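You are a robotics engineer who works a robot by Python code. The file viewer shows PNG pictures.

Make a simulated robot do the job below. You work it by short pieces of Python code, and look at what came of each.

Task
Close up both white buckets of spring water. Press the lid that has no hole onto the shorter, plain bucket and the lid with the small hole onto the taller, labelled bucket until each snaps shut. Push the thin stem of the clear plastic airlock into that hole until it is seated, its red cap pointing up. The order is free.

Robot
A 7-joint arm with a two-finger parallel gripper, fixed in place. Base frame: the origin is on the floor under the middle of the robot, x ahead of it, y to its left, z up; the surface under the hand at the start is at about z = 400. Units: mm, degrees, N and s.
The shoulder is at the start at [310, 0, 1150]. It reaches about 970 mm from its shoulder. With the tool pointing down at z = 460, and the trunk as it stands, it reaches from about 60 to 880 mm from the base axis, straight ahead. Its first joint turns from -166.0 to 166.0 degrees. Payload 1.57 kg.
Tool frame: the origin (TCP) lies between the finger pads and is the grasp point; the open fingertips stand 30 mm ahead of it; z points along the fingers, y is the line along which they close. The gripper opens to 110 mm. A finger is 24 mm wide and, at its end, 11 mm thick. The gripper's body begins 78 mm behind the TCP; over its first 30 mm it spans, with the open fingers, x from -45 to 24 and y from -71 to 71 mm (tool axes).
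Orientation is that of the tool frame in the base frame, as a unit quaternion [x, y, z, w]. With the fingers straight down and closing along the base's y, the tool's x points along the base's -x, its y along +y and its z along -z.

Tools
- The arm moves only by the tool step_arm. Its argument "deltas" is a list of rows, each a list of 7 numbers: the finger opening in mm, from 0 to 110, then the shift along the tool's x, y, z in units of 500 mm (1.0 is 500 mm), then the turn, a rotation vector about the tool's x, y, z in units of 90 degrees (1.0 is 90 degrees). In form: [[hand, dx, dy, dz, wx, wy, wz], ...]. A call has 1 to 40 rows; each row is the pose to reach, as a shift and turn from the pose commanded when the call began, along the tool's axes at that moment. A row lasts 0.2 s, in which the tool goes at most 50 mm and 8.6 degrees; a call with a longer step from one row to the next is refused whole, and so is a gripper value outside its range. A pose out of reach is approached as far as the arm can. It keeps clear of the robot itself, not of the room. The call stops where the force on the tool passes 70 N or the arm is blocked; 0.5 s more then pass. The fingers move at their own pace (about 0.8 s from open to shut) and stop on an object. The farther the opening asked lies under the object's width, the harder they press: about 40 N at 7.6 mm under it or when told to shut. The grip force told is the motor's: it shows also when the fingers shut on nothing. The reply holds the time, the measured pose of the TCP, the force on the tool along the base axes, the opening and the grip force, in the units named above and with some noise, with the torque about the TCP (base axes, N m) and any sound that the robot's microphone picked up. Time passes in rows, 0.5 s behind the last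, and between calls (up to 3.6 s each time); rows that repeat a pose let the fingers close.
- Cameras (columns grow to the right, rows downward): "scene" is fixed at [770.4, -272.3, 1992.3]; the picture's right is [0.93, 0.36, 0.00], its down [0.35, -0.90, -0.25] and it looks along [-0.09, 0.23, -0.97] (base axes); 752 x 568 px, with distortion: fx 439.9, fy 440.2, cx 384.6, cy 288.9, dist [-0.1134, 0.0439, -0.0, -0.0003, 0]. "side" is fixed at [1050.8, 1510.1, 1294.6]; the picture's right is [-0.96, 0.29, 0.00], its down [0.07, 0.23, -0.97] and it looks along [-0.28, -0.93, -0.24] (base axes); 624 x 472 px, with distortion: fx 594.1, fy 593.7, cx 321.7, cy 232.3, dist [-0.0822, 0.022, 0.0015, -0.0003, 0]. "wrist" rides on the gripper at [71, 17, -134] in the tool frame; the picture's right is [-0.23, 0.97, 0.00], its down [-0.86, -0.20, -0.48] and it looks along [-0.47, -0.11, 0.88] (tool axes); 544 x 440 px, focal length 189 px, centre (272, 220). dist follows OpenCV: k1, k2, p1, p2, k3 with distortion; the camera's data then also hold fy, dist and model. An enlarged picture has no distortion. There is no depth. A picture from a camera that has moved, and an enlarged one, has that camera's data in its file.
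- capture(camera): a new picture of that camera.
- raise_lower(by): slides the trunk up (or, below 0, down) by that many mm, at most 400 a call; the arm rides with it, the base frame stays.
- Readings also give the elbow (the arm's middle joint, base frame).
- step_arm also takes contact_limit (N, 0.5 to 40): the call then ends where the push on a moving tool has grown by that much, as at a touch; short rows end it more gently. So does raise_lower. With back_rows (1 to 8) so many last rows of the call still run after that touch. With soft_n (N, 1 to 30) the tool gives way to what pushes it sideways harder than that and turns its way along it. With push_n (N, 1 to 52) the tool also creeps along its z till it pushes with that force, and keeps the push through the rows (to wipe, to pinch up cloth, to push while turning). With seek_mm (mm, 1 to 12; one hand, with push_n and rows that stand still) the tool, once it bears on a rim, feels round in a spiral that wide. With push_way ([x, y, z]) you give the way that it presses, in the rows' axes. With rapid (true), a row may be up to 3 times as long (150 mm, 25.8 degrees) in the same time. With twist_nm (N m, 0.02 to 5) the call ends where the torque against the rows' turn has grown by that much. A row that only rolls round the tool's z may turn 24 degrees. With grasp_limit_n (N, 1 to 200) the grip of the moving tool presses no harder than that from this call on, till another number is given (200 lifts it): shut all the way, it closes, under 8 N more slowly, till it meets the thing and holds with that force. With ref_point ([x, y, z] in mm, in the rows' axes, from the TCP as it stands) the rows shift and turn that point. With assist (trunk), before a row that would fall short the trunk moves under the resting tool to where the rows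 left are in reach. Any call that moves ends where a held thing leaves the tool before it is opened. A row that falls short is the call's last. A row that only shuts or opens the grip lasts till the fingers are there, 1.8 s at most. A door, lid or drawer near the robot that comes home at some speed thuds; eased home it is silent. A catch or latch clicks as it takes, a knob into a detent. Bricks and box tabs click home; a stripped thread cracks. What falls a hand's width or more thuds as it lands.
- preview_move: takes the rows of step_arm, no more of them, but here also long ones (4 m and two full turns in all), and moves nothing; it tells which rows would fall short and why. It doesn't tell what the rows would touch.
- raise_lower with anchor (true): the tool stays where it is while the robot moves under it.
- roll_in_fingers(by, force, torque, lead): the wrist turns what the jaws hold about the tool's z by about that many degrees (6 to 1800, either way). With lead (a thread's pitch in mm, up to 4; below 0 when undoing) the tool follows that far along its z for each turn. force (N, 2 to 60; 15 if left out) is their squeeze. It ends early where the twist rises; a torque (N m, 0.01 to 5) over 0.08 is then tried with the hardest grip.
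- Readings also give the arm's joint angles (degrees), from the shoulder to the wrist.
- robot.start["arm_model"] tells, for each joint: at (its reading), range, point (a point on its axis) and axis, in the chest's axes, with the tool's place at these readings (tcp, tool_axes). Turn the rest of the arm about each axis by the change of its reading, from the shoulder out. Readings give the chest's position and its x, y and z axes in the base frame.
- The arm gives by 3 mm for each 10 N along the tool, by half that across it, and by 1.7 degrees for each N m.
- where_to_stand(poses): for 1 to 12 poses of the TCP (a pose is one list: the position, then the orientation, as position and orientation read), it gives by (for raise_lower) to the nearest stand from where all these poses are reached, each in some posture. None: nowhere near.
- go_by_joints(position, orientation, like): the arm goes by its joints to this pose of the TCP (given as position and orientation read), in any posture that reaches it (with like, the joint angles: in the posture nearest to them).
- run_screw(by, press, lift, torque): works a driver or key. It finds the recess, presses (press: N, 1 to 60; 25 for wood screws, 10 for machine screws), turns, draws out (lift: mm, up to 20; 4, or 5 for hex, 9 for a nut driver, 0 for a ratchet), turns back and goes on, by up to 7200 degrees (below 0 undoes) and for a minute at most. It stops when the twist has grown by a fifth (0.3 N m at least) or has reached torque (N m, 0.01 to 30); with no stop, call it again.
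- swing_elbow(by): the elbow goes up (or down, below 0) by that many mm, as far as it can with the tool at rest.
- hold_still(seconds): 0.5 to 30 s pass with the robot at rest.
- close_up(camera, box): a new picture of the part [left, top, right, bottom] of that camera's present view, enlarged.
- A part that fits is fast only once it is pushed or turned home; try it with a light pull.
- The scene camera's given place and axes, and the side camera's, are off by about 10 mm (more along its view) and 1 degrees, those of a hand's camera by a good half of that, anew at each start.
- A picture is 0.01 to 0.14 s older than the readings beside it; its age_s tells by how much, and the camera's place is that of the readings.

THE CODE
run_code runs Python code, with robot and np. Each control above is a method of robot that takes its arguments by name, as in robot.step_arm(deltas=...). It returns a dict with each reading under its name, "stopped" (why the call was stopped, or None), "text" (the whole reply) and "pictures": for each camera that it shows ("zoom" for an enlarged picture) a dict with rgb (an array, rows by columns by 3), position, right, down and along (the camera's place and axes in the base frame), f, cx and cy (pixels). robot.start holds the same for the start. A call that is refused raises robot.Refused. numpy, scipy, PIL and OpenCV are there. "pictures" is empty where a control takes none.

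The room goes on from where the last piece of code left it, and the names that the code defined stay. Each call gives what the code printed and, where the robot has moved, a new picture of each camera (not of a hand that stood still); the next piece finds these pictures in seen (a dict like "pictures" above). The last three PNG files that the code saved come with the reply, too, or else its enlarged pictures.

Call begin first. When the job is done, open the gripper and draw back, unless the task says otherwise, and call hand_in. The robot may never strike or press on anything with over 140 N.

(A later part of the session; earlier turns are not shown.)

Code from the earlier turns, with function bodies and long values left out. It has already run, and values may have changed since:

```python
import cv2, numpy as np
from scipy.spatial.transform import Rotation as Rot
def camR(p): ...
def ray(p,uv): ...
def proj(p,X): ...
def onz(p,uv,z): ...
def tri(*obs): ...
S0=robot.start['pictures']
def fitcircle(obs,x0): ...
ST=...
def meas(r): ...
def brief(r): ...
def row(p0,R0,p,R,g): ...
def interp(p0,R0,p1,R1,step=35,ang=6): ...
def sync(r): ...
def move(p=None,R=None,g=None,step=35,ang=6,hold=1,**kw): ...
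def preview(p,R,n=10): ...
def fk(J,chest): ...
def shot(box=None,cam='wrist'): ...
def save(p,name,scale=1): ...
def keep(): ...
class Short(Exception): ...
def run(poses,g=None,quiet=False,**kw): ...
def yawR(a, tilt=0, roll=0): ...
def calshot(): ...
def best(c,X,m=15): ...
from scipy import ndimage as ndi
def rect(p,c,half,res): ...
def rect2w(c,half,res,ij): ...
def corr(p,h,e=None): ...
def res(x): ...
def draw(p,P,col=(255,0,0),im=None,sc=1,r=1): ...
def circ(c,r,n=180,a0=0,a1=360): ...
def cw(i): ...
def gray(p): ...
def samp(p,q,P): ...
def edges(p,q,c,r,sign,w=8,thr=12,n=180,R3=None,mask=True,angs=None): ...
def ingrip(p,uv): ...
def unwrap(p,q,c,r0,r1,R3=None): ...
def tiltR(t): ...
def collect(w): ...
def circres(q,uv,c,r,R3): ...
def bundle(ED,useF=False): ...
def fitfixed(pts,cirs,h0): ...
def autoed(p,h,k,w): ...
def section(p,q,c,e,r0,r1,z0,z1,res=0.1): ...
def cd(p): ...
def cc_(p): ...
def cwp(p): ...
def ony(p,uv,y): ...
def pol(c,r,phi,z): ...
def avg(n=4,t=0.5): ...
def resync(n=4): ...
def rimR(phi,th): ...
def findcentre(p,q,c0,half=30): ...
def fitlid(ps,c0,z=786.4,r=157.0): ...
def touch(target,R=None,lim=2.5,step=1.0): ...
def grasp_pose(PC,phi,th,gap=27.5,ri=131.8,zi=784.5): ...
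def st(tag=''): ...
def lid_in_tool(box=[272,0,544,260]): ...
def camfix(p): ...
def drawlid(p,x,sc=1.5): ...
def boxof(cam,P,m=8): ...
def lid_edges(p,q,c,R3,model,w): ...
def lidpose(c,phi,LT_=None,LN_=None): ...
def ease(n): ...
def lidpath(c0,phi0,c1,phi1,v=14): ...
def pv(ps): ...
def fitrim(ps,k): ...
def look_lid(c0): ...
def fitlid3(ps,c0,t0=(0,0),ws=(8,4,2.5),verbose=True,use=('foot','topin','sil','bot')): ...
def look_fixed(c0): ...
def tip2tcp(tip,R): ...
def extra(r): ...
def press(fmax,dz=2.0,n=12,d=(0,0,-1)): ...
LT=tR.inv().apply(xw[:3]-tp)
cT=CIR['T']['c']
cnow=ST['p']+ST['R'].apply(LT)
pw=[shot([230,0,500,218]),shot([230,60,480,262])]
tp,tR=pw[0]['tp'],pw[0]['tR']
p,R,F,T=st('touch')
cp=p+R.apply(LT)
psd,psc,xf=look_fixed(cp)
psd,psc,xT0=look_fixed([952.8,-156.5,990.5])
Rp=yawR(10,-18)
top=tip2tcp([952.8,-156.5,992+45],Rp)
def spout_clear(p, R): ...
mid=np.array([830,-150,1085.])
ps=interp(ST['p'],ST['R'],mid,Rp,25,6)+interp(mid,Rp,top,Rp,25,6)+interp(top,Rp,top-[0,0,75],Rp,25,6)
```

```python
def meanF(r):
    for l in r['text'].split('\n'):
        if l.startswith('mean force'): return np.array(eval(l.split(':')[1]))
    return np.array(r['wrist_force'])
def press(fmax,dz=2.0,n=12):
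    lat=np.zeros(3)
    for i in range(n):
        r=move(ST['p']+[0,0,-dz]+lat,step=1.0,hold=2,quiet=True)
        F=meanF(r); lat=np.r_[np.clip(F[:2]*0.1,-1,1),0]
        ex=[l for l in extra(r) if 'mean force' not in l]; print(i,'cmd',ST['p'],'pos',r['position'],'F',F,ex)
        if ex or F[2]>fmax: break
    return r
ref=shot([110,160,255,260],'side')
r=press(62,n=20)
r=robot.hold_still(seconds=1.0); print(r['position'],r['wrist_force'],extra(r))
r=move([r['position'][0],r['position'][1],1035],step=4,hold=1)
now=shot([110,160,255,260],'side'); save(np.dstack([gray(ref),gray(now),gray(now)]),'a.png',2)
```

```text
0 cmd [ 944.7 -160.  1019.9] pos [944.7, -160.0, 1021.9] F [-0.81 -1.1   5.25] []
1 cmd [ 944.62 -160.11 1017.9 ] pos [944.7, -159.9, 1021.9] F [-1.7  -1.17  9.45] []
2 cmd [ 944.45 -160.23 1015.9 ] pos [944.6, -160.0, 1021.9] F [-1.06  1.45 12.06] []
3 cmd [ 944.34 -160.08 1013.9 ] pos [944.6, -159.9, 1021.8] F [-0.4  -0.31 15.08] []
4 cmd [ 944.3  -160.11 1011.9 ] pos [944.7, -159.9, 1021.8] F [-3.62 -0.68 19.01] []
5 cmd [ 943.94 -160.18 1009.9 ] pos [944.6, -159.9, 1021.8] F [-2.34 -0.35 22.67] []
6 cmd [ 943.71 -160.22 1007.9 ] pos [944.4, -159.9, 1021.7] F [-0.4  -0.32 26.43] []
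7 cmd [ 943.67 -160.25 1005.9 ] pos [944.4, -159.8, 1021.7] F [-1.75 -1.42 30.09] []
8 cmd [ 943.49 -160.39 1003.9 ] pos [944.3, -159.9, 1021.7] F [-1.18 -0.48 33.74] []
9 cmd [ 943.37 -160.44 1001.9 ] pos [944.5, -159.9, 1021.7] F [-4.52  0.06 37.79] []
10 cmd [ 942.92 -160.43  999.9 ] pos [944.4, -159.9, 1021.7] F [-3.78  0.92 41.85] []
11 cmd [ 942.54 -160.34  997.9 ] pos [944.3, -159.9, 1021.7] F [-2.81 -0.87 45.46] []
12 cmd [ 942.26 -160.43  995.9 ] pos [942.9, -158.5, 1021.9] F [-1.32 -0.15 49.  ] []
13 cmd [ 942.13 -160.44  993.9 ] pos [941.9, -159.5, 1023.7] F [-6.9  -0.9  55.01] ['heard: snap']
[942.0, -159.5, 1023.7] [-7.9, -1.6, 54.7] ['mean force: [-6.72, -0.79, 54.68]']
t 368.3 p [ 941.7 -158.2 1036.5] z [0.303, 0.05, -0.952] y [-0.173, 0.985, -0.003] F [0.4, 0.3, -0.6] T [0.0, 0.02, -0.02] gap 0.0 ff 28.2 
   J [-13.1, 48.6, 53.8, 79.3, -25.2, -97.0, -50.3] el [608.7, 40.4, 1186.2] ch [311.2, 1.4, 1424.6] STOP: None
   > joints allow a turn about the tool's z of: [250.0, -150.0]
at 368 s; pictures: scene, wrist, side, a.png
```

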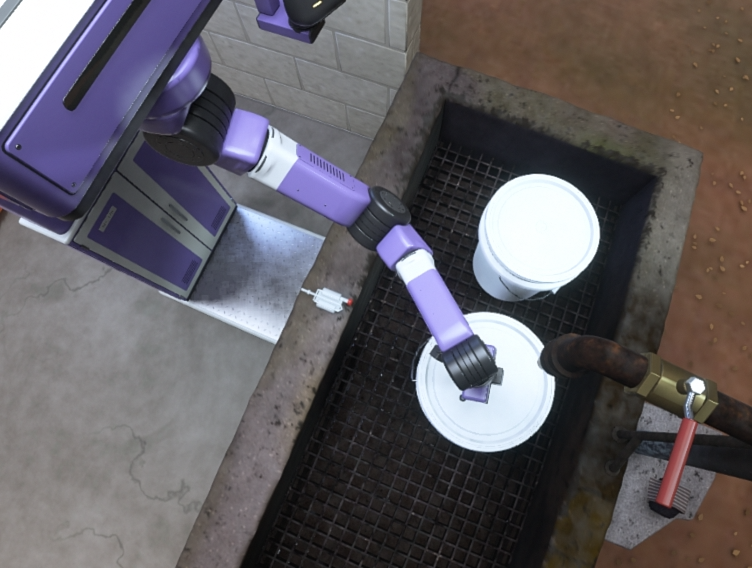

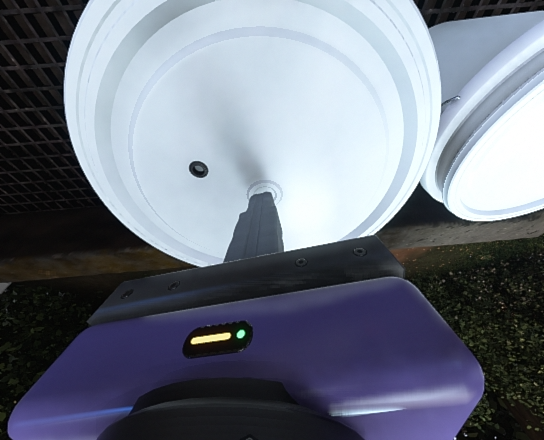

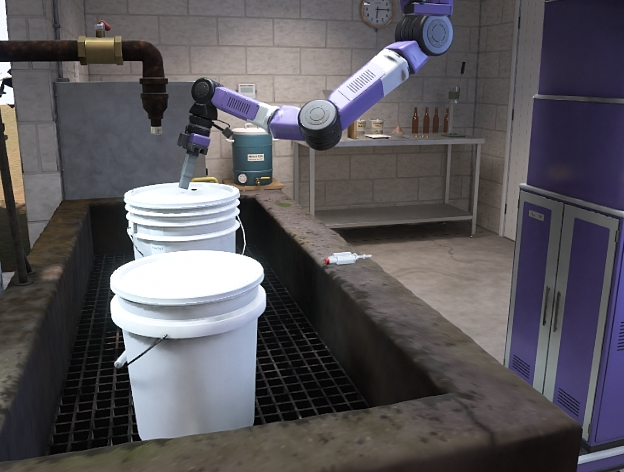

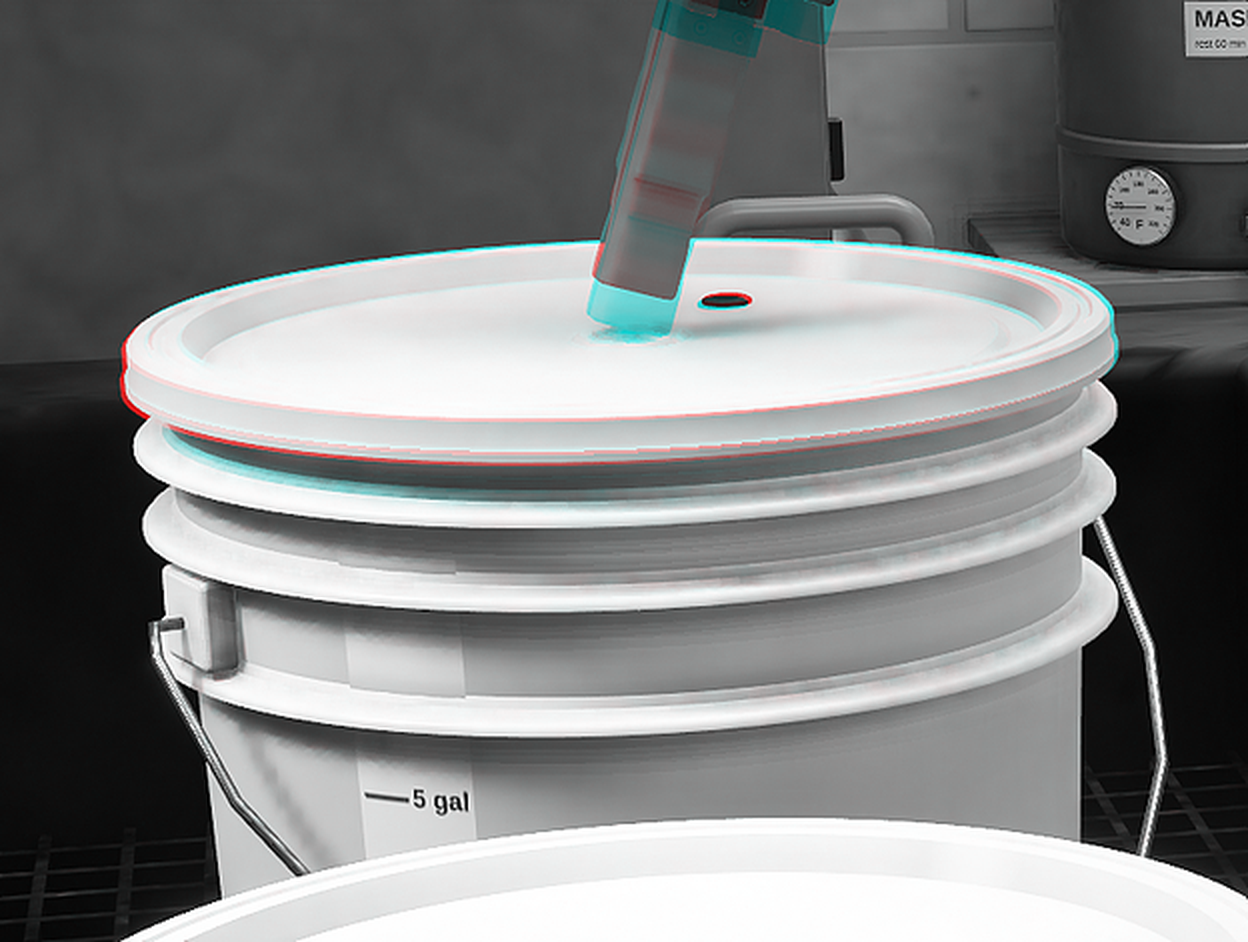

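```python
move(ST['p']+[-30,0,40],step=20,quiet=True)
def findhole(p,c0):
    q=camfix(p); im=rect(q,c0,20,0.2); g=im.astype(float).mean(2); thr=(np.percentile(g,3)+np.median(g))/2
    m=ndi.binary_fill_holes(g<thr); lab,n=ndi.label(m); s=ndi.sum(m,lab,range(1,n+1)); cy,cx=ndi.center_of_mass(lab==np.argmax(s)+1)
    X=rect2w(c0,20,0.2,(cx,cy)); return X,proj(q,X)[0],im,np.sqrt(s.max()/np.pi)*0.4
h0=np.array([914,-211,992.]); HV=[]
def holeshot():
    b=shot(); uv=proj(cwp(b),h0)[0]; p=shot([uv[0]-50,max(0,uv[1]-40),uv[0]+50,max(0,uv[1]-40)+81]); HV.append(p)
for p_,R_ in (([900,-200,1075],yawR(0,-25)),([900,-209,1085],yawR(0,-60)),([890,-230,1085],yawR(25,-45))):
    if min(spout_clear(a,b) for a,b in interp(ST['p'],ST['R'],p_,R_))>25 and pv(interp(ST['p'],ST['R'],p_,R_,25,6)):
        move(p_,R_,g=80,step=25); holeshot()
move([760,-150,1090],yawR(0,-30))
uv=proj(cc_(S0['scene']),h0)[0]; HV.append(shot([uv[0]-63,uv[1]-47,uv[0]+63,uv[1]+47],'scene'))
uv=proj(cd(S0['side']),h0)[0]; HV.append(shot([uv[0]-52,uv[1]-39,uv[0]+52,uv[1]+39],'side'))
ob=[];ims=[]
for p in HV:
    X,uv,im,d=findhole(p,h0); print(p['cam'],X,d); ob.append((camfix(p),uv)); ims.append(im)
print(tri(*ob[:3]),tri(*ob[3:]),tri(*ob))
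save(np.hstack(ims),'a.png',1.5); save(HV[0],'b.png',1.5)
psd,psc,xT1=look_fixed([952.8,-156.5,991.5]); save(psd,'c.png',1.5)
```

```text
every row is in reach
t 370.4 p [ 899.4 -199.  1075.6] z [0.422, -0.003, -0.907] y [0.004, 1.0, -0.001] F [1.0, -0.1, 0.1] T [-0.03, -0.01, -0.03] gap 80.2 ff 0.1 
   J [-15.6, 45.8, 58.7, 95.4, -22.3, -100.4, -48.7] el [595.0, 44.7, 1174.7] ch [311.2, 1.3, 1424.8] STOP: None
   > joints allow a turn about the tool's z of: [260.0, -150.0]
every row is in reach
t 372.0 p [ 900.3 -207.6 1087.2] z [0.865, -0.002, -0.502] y [0.003, 1.0, 0.002] F [-0.4, 0.4, 0.3] T [0.0, 0.03, -0.02] gap 80.2 ff 0.1 
   J [-28.3, 32.9, 77.7, 108.6, 16.1, -79.1, -56.2] el [514.2, 69.3, 1109.9] ch [311.1, 1.3, 1424.7] STOP: None
   > joints allow a turn about the tool's z of: [310.0, -140.0]
every row is in reach
t 374.3 p [ 890.3 -227.4 1086.3] z [0.639, 0.303, -0.707] y [-0.424, 0.906, 0.004] F [-0.5, 0.0, 0.0] T [-0.05, -0.02, 0.02] gap 80.2 ff 0.1 
   J [-3.2, 41.5, 59.1, 94.4, 9.4, -106.8, -73.1] el [578.3, -16.3, 1151.6] ch [311.1, 1.1, 1424.4] STOP: None
   > joints allow a turn about the tool's z of: [310.0, -120.0]
t 375.9 p [ 757.5 -146.4 1092.3] z [0.5, -0.002, -0.866] y [0.001, 1.0, -0.002] F [0.6, 0.4, 0.3] T [0.02, -0.01, -0.02] gap 80.2 ff 0.0 
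   J [-32.4, 25.6, 67.3, 129.5, -6.3, -114.7, -41.8] el [480.5, 66.1, 1090.2] ch [311.0, 1.4, 1425.0] STOP: None
   > joints allow a turn about the tool's z of: [300.0, -150.0]
wrist [ 915.05 -213.18  992.  ] 17.20324968656333
wrist [ 918.96 -213.24  992.  ] 18.131476786258172
wrist [ 915.68 -211.81  992.  ] 17.499702148885316
scene [ 917.09 -213.76  992.  ] 16.725913809690937
side [ 917.77 -209.42  992.  ] 21.787946939972525
(array([ 912.92, -212.52,  994.93]), array([0.09, 0.62, 0.55])) (array([ 917.32, -213.72,  991.22]), array([0.12, 0.12])) (array([ 916.86, -212.93,  991.67]), array([1.32, 1.35, 1.45, 0.85, 0.7 ]))
lid [ 952.18 -156.66  990.55   -0.52   -0.26] med 0.31 275
at 376 s; pictures: scene, wrist, side, a.png, b.png, c.png
```

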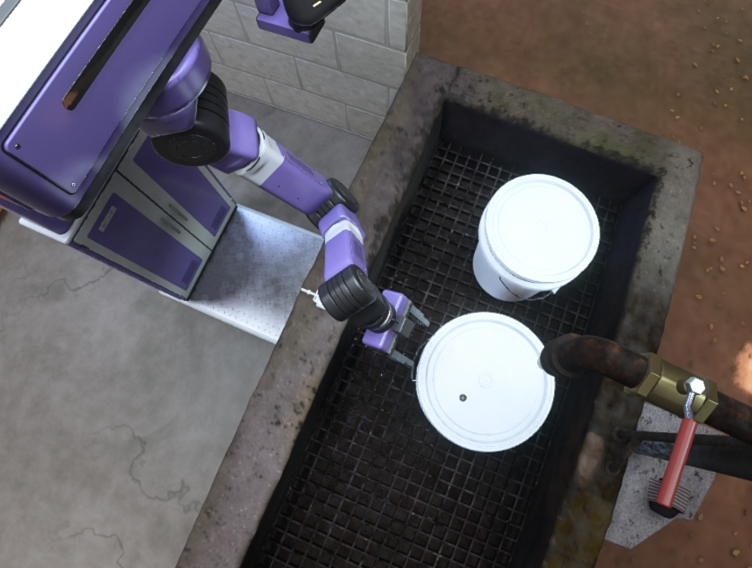

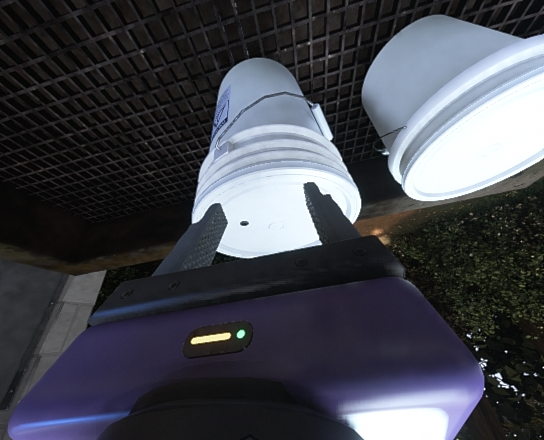

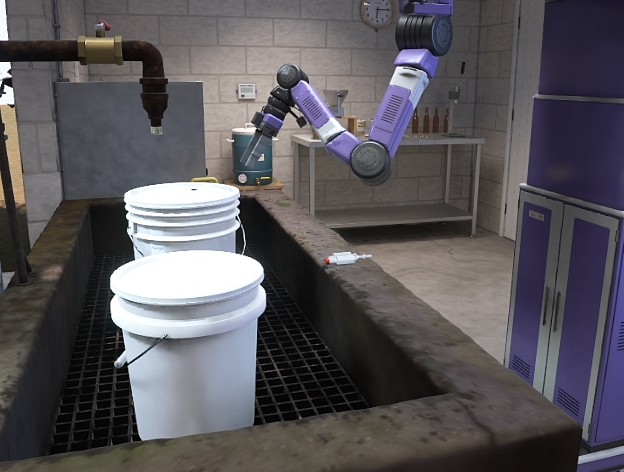

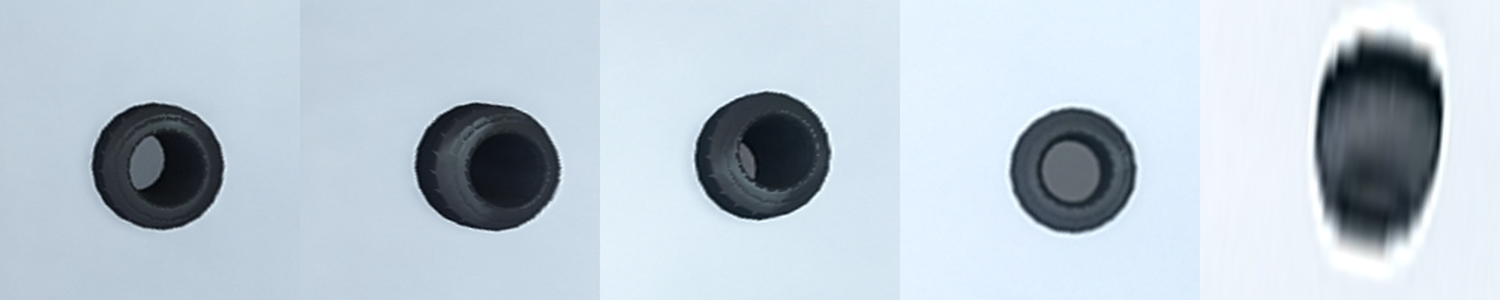

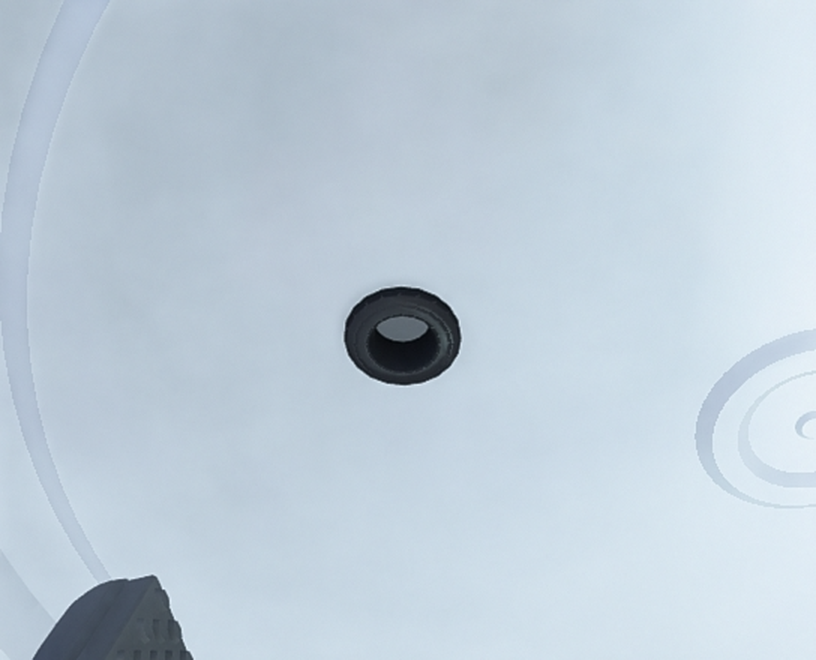

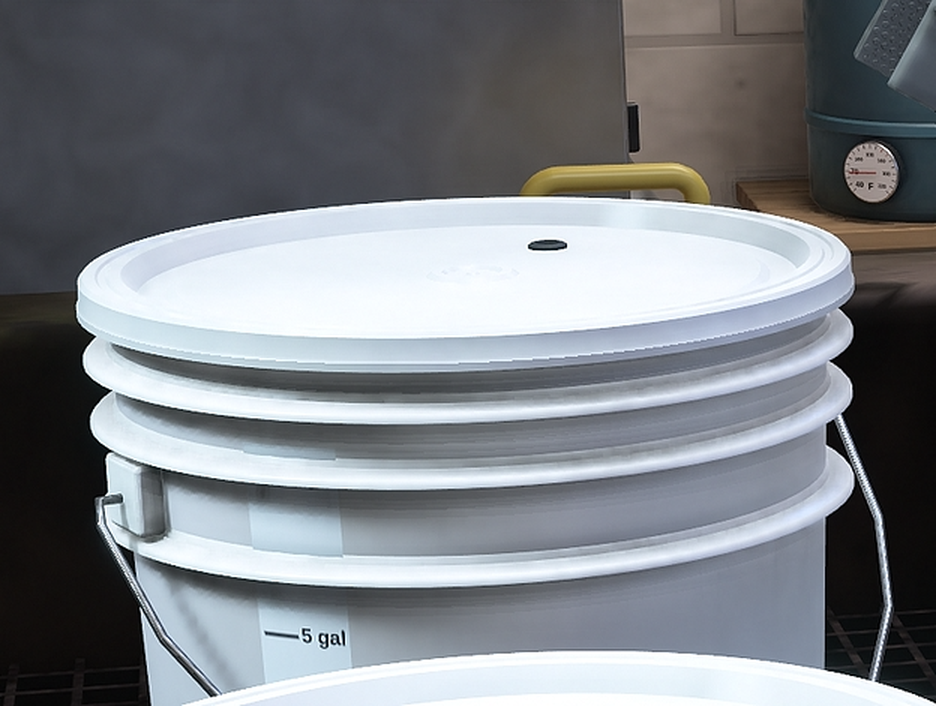

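```python
r=robot.swing_elbow(by=200); brief(r); sync(r)
ALP=30; Ra=yawR(0,ALP); Ga=np.array([507,-90.5,808.])
w1_=np.array([640,-110,1000.])
ps=interp(ST['p'],ST['R'],w1_,yawR(0,0),25,6)+interp(w1_,yawR(0,0),Ga+[20,0,70],Ra,25,6)+interp(Ga+[20,0,70],Ra,Ga,Ra,25,6)
if pv(ps):
    move(w1_,yawR(0,0),g=85,step=25); AV=[shot([150,20,390,214])]
    move(Ga+[20,0,70],Ra,step=25); AV.append(shot([170,40,370,202]))
    save(np.hstack([rect(cwp(p),[490,-90,785],90,0.25) for p in AV]),'a.png')
```

```text
t 377.9 p [ 758.6 -145.7 1090.8] z [0.499, 0.001, -0.867] y [-0.002, 1.0, -0.001] F [1.5, 0.3, -0.2] T [0.02, -0.01, -0.05] gap 80.2 ff 0.1 
   J [-38.8, 69.1, 100.1, 129.4, -37.5, -95.7, -88.4] el [608.5, 193.1, 1283.9] ch [311.1, 1.8, 1424.8] STOP: None
every row is in reach
t 380.5 p [ 640.4 -112.3 1000.8] z [-0.002, -0.002, -1.0] y [0.004, 1.0, -0.002] F [-0.2, -1.0, -0.2] T [0.03, 0.02, 0.0] gap 84.8 ff 0.1 
   J [-47.3, 61.4, 106.1, 126.3, -57.8, -95.1, -81.5] el [556.8, 216.5, 1235.6] ch [310.6, 1.2, 1426.0] STOP: None
   > joints allow a turn about the tool's z of: [280.0, -100.0]
t 382.3 p [527.2 -89.1 879. ] z [-0.497, 0.002, -0.868] y [0.006, 1.0, -0.002] F [0.0, 0.0, 0.7] T [-0.01, 0.0, 0.0] gap 84.8 ff 0.0 
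   J [-52.4, 52.3, 119.5, 108.4, -72.3, -90.7, -67.8] el [514.3, 210.0, 1175.4] ch [311.5, -0.6, 1425.8] STOP: None
   > joints allow a turn about the tool's z of: [240.0, -110.0]
at 382 s; pictures: scene, wrist, side, a.png
```

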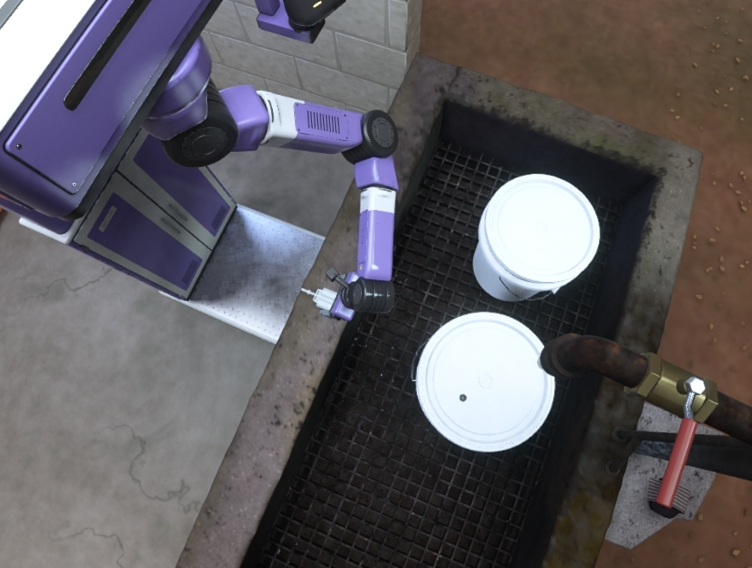

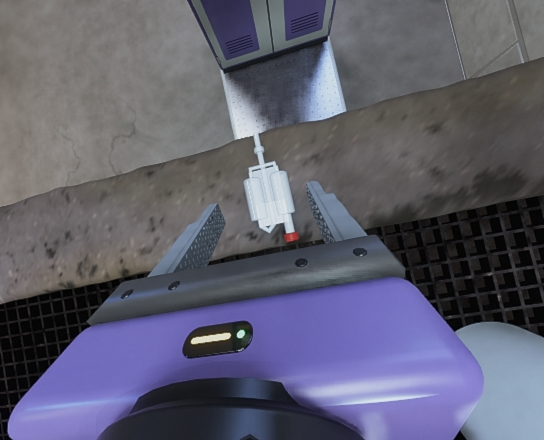

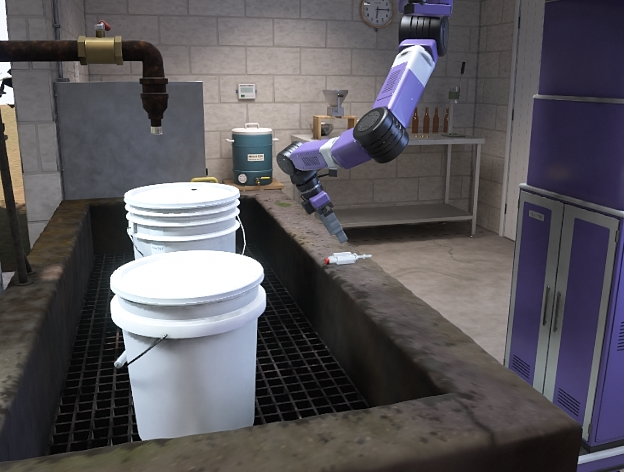

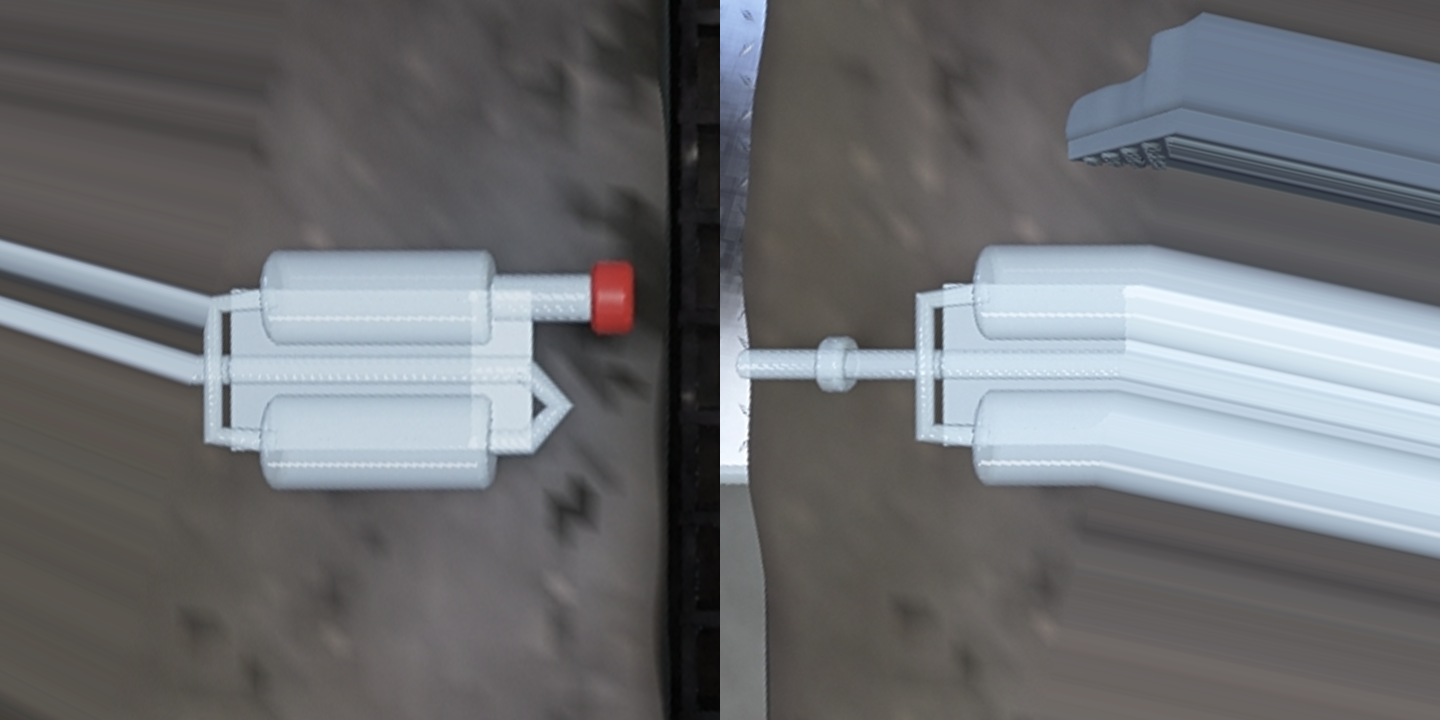

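```python
Ga=np.array([506,-91.3,808.]); resync(1)
move(Ga+[5,0,25],Ra,g=78,step=12,quiet=True); resync(1)
move(Ga+[0,0,8],Ra,step=6,quiet=True)
print(touch(Ga+[0,0,-10],Ra,step=0.8))
p=shot([170,90,370,252]); save(p,'a.png',1.7); Aw0=p
a=shot([300,215,400,290],'side'); save(a,'b.png',1.5)
```

```text
resync dp [0.5 1.2 1.3] dR [ 0.02 -0.34 -0.36] F [-0.1  0.1 -0.1] T [-0.04, -0.02, -0.04]
resync dp [ 0.  -0.5  0.3] dR [-0.19  0.27  0.17] F [ 0.  -0.2 -0.4] T [0.02, -0.01, -0.04]
(True, array([506.3, -93.2, 808.9]), array([ 0.55, -0.65,  1.1 ]))
at 390 s; pictures: scene, wrist, side, a.png, b.png
```

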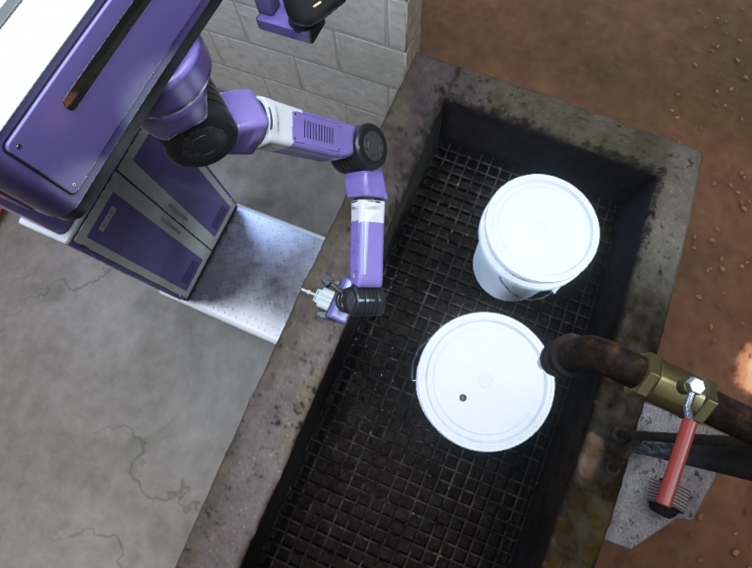

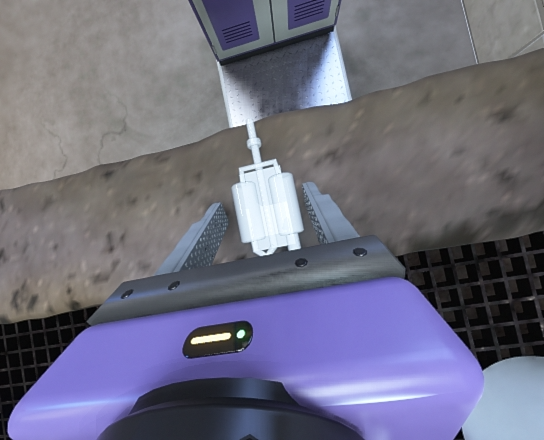

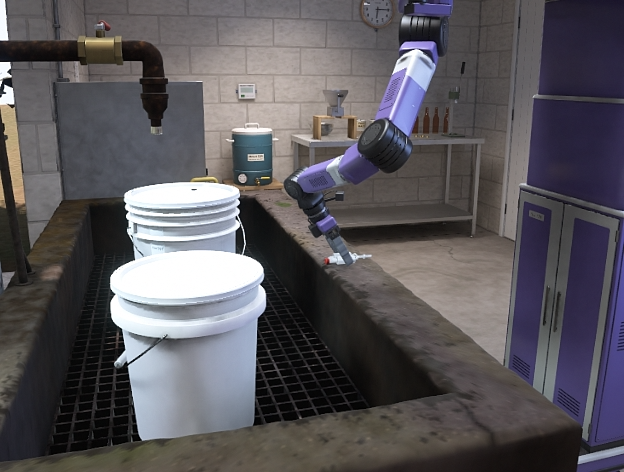

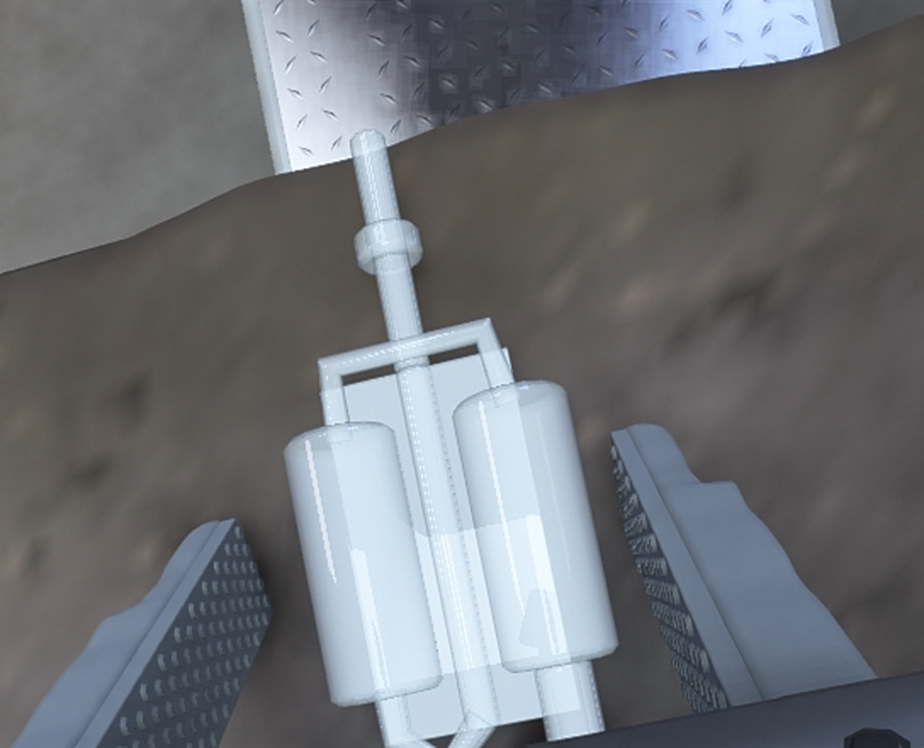

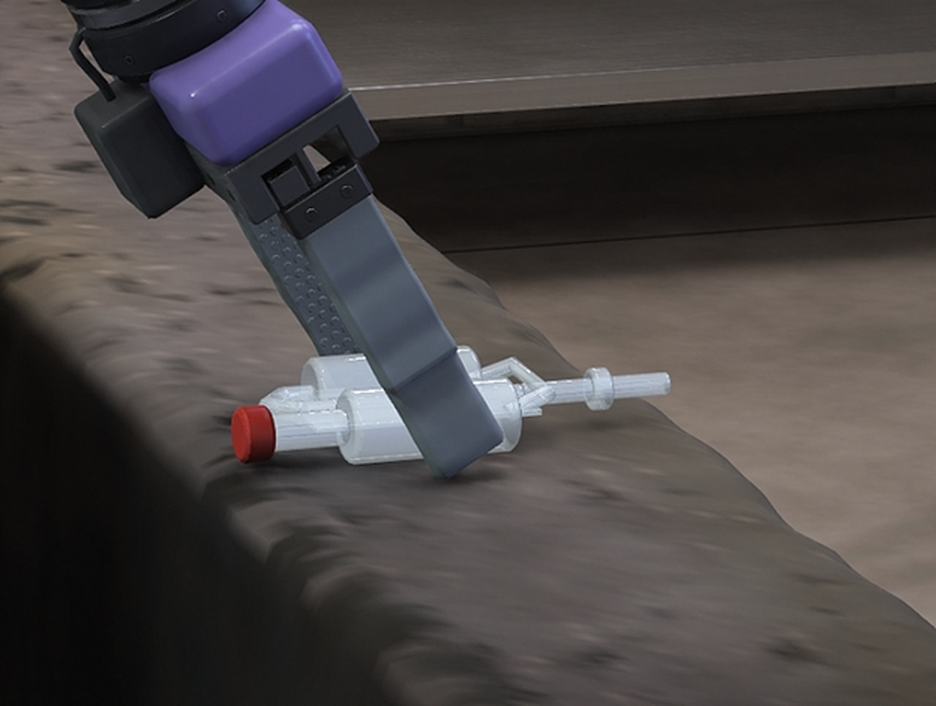

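```python
move(ST['p']+[0,1.5,1.0],Ra,step=2,hold=1,quiet=True)
r=move(g=45,hold=7,grasp_limit_n=30); st('gripped')
Aw1=shot([170,90,370,252])
for dz in (4,6,15):
    r=move(ST['p']+[0,0,dz],step=2,hold=1,quiet=True); print(r['finger_gap'],r['finger_force'],extra(r)); st('lift')
    if ST['last']['finger_gap']<52: break
robot.hold_still(seconds=2); st('wait')
Aw2=shot([170,90,370,252]); save(np.dstack([gray(Aw1),gray(Aw2),gray(Aw2)]),'a.png',1.7)
a=shot([300,205,400,280],'side'); save(a,'b.png',1.5)
```

```text
t 392.9 p [506.6 -92.5 809.4] z [-0.504, 0.004, -0.864] y [0.003, 1.0, 0.003] F [-0.6, 0.6, 0.2] T [0.01, -0.05, -0.03] gap 58.5 ff 27.6 
   J [-52.7, 47.3, 125.0, 99.7, -67.2, -84.9, -63.5] el [494.1, 193.7, 1151.3] ch [311.4, -0.6, 1425.8] STOP: None
   > mean force: [-0.14, 0.07, -0.05]
   > joints allow a turn about the tool's z of: [240.0, -130.0]
gripped [506.6 -92.5 809.4] F [ 0.2   0.35 -0.3 ] T [0.015, -0.015, -0.005] gap 58.5 28.1 th 30.27
58.5 27.9 []
lift [506.35 -92.3  811.4 ] F [ 0.25  0.45 -0.75] T [0.01, -0.03, 0.01] gap 58.5 27.4 th 30.27
58.5 27.5 []
lift [507.2 -90.9 819. ] F [-0.4  -0.15  0.2 ] T [0.02, 0.01, 0.0] gap 58.5 28.0 th 30.27
58.5 27.7 []
lift [505.9 -93.  833.5] F [-0.35 -0.5  -0.7 ] T [-0.005, 0.0, -0.005] gap 58.5 27.8 th 30.27
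wait [506.  -93.  833.5] F [-0.2  -0.3  -0.05] T [0.0, 0.02, 0.01] gap 58.5 27.1 th 30.27
at 404 s; pictures: scene, wrist, side, a.png, b.png
```

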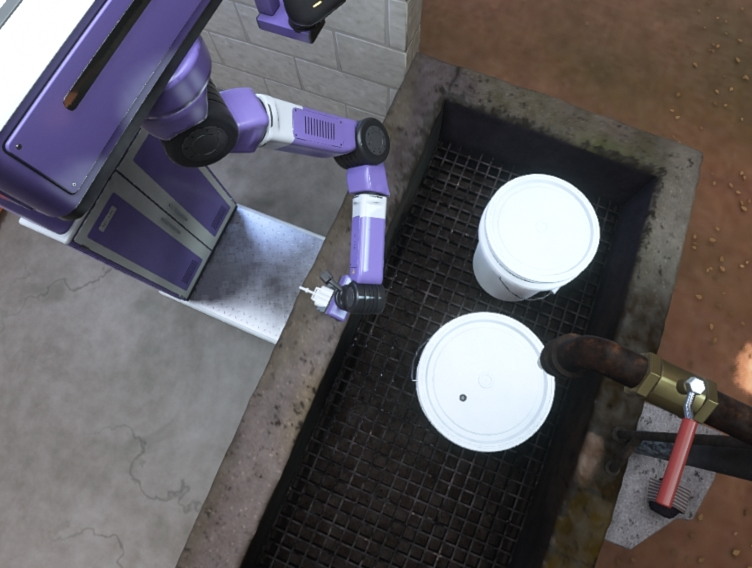

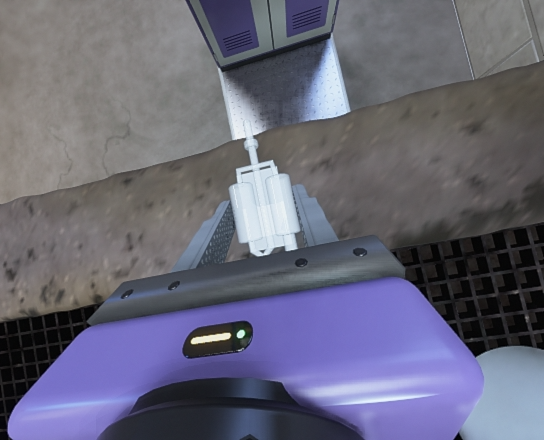

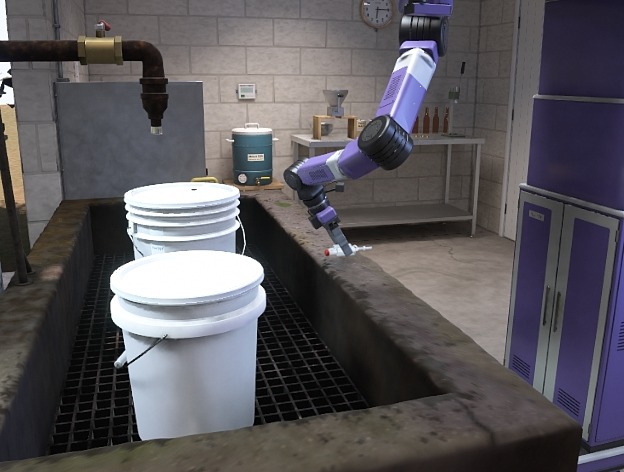

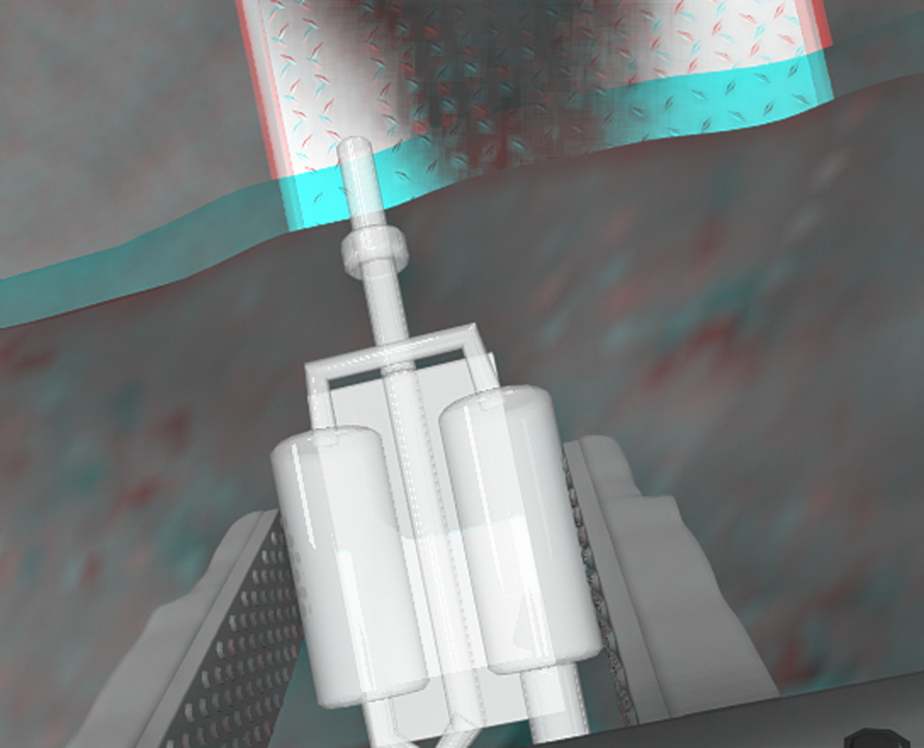

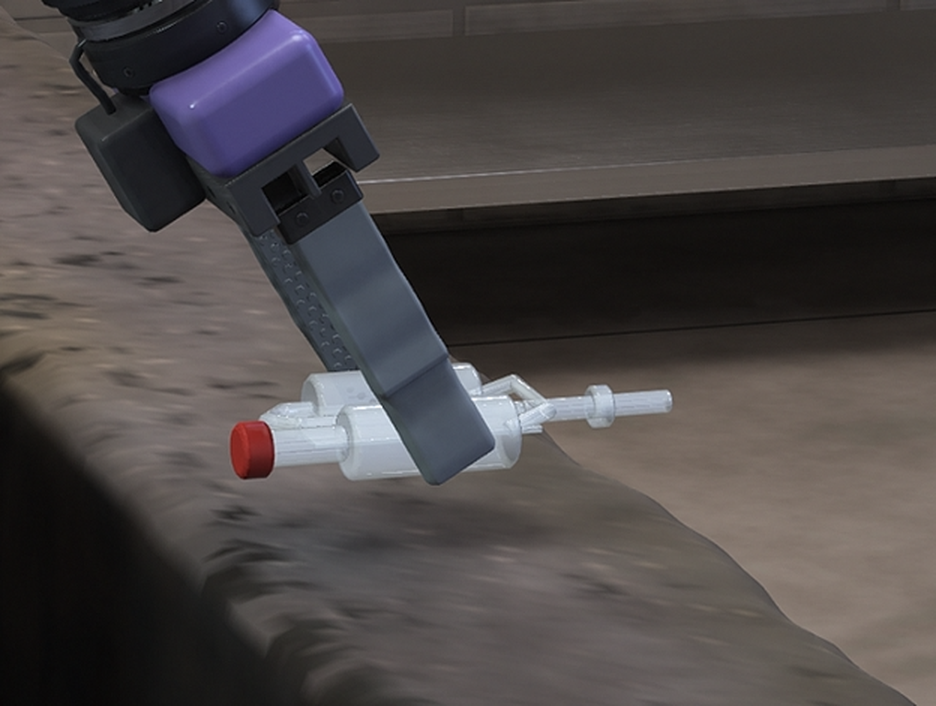

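```python
tipW,e=tri((cwp(Aw2),(354/1.7,141/1.7)),(cd(a),(671/1.5,401/1.5))); colW,e2=tri((cwp(Aw2),(375.5/1.7,251/1.7)),(cd(a),(600/1.5,406/1.5)))
tp,tR=Aw2['tp'],Aw2['tR']; TIP=tR.inv().apply(tipW-tp); print(tipW,e,colW,e2,TIP)
AX=tR.inv().apply([-1,0,0.]); print(AX)
HOLE=np.array([916,-213,992.])
Ri=yawR(0,-60); n=Ri.apply(AX); print(n)
def airpose(tip,R): return np.array(tip,float)-R.apply(TIP)
def epath(p0,R0,p1,R1,v=25,w=5):
    p1=np.array(p1,float); rv=(R0.inv()*R1).as_rotvec(degrees=True)
    n=int(max(3,np.ceil(1.5*max(np.linalg.norm(p1-p0)/v,np.linalg.norm(rv)/w))))
    return [(p0+(p1-p0)*s,R0*Rot.from_rotvec(rv*s,degrees=True)) for s in ease(n)]
resync(1)
A1=(np.array([600,-150,980.]),yawR(0,5)); A2=(np.array([770,-213,1140.]),yawR(0,-45)); A3=(airpose(HOLE+[0,0,25],Ri),Ri)
PA=[epath(ST['p'],ST['R'],*A1),epath(*A1,*A2),epath(*A2,*A3,v=15)]
allp=sum(PA,[])
tips=np.array([p+R.apply(TIP) for p,R in allp]); over=np.hypot(tips[:,0]-953,tips[:,1]+156)<185
print('lowest tip over bucket',tips[over,2].min(),'spout',min(spout_clear(*x) for x in allp))
if pv(allp) and tips[over,2].min()>1008:
    for P in PA:
        run(P+[P[-1]])
        if ST['last']['finger_gap']<52: break
```

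```text
[408.16 -90.89 812.04] [0.87 0.87] [432.22 -91.25 812.05] [1.02 1.02] [73.69  1.75 67.86]
[ 0.86 -0.    0.5 ]
[ 0. -0. -1.]
resync dp [-0.3 -1.3 -1.4] dR [ 0.19  0.27 -0.17] F [-0.2  0.   1. ] T [-0.02, 0.01, -0.04]
lowest tip over bucket 1017.0 spout 127.4271718632024
every row is in reach
t 407.0 p [ 600.  -149.4  982. ] z [-0.08, -0.002, -0.997] y [0.004, 1.0, -0.002] F [-0.4, -0.7, -0.3] T [0.02, 0.0, 0.0] gap 58.5 ff 27.7 
   J [-43.1, 56.4, 107.2, 125.8, -58.0, -97.3, -85.9] el [561.4, 187.9, 1207.0] ch [311.5, -0.8, 1426.1] STOP: None
   > joints allow a turn about the tool's z of: [280.0, -100.0]
t 410.5 p [ 769.5 -211.8 1142.8] z [0.711, -0.004, -0.704] y [0.003, 1.0, -0.003] F [-0.1, 0.6, -0.4] T [-0.02, 0.0, 0.03] gap 58.5 ff 28.5 
   J [-26.1, 71.7, 99.4, 130.7, -25.0, -104.2, -97.2] el [649.5, 123.8, 1300.1] ch [312.7, -0.4, 1422.8] STOP: None
   > joints allow a turn about the tool's z of: [170.0, -140.0]
t 413.5 p [ 893.4 -213.6 1119.3] z [0.868, -0.002, -0.496] y [0.001, 1.0, -0.002] F [-0.4, -0.2, -0.3] T [0.01, -0.01, -0.02] gap 58.5 ff 27.8 
   J [-25.1, 72.5, 106.3, 112.0, -7.1, -86.9, -97.2] el [651.9, 118.4, 1299.7] ch [310.7, -0.7, 1423.2] STOP: None
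   > joints allow a turn about the tool's z of: [320.0, -130.0]
at 414 s; pictures: scene, wrist, side
```

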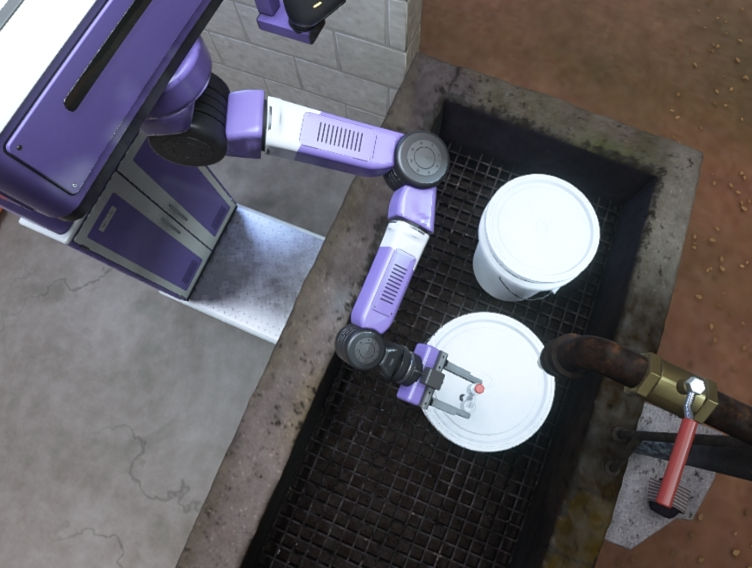

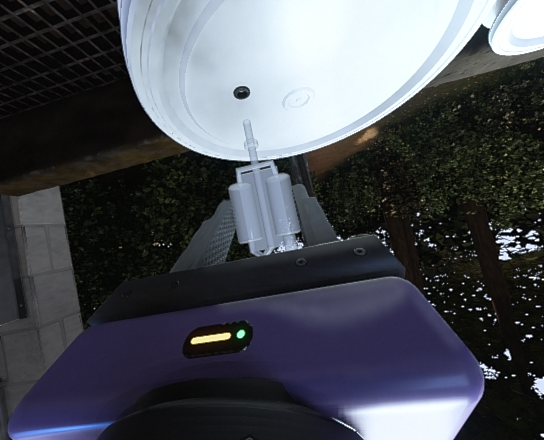

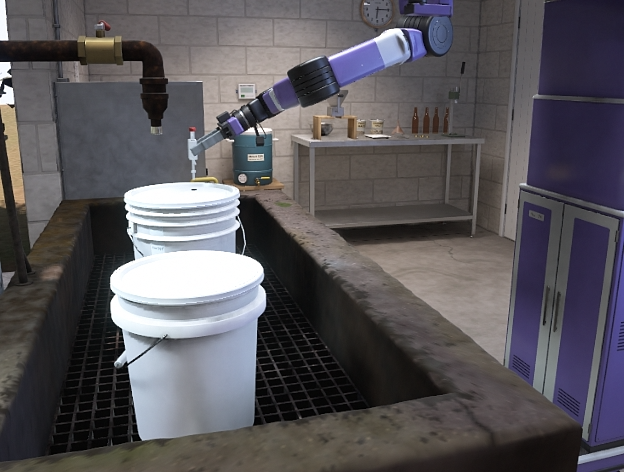

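```python
resync(1)
move(airpose(HOLE+[0,0,9],Ri),Ri,step=4,hold=2)
def look_air():
    pw=shot([200,80,290,153]); ps=shot([143,120,247,199],'side'); return pw,ps
def overlay(p,sc):
    q=camfix(p); line=np.array([HOLE+[0,0,z] for z in range(0,160,5)])
    return draw(q,line,sc=sc,r=1.2)
pw,ps=look_air()
save(overlay(pw,2),'a.png'); save(overlay(ps,2.2),'b.png')
print(findhole(pw,HOLE)[0],findhole(ps,HOLE)[0])
```

```text
resync dp [-0.87  1.15  4.55] dR [-0.1  -0.26 -0.06] F [0.4 0.8 0.2] T [0.0, 0.01, 0.01]
t 415.7 p [ 894.9 -214.4 1096.9] z [0.868, 0.0, -0.496] y [0.0, 1.0, 0.0] F [0.3, 0.2, 0.5] T [0.0, -0.01, -0.02] gap 58.5 ff 27.3 
   J [-25.1, 70.5, 107.8, 110.0, -4.7, -85.5, -97.8] el [647.9, 117.9, 1289.3] ch [310.7, -0.7, 1423.1] STOP: None
   > mean force: [0.29, -0.07, -0.62]
   > joints allow a turn about the tool's z of: [320.0, -130.0]
[ 915.59 -212.12  992.  ] [ 917.85 -208.44  992.  ]
at 416 s; pictures: scene, wrist, side, a.png, b.png
```

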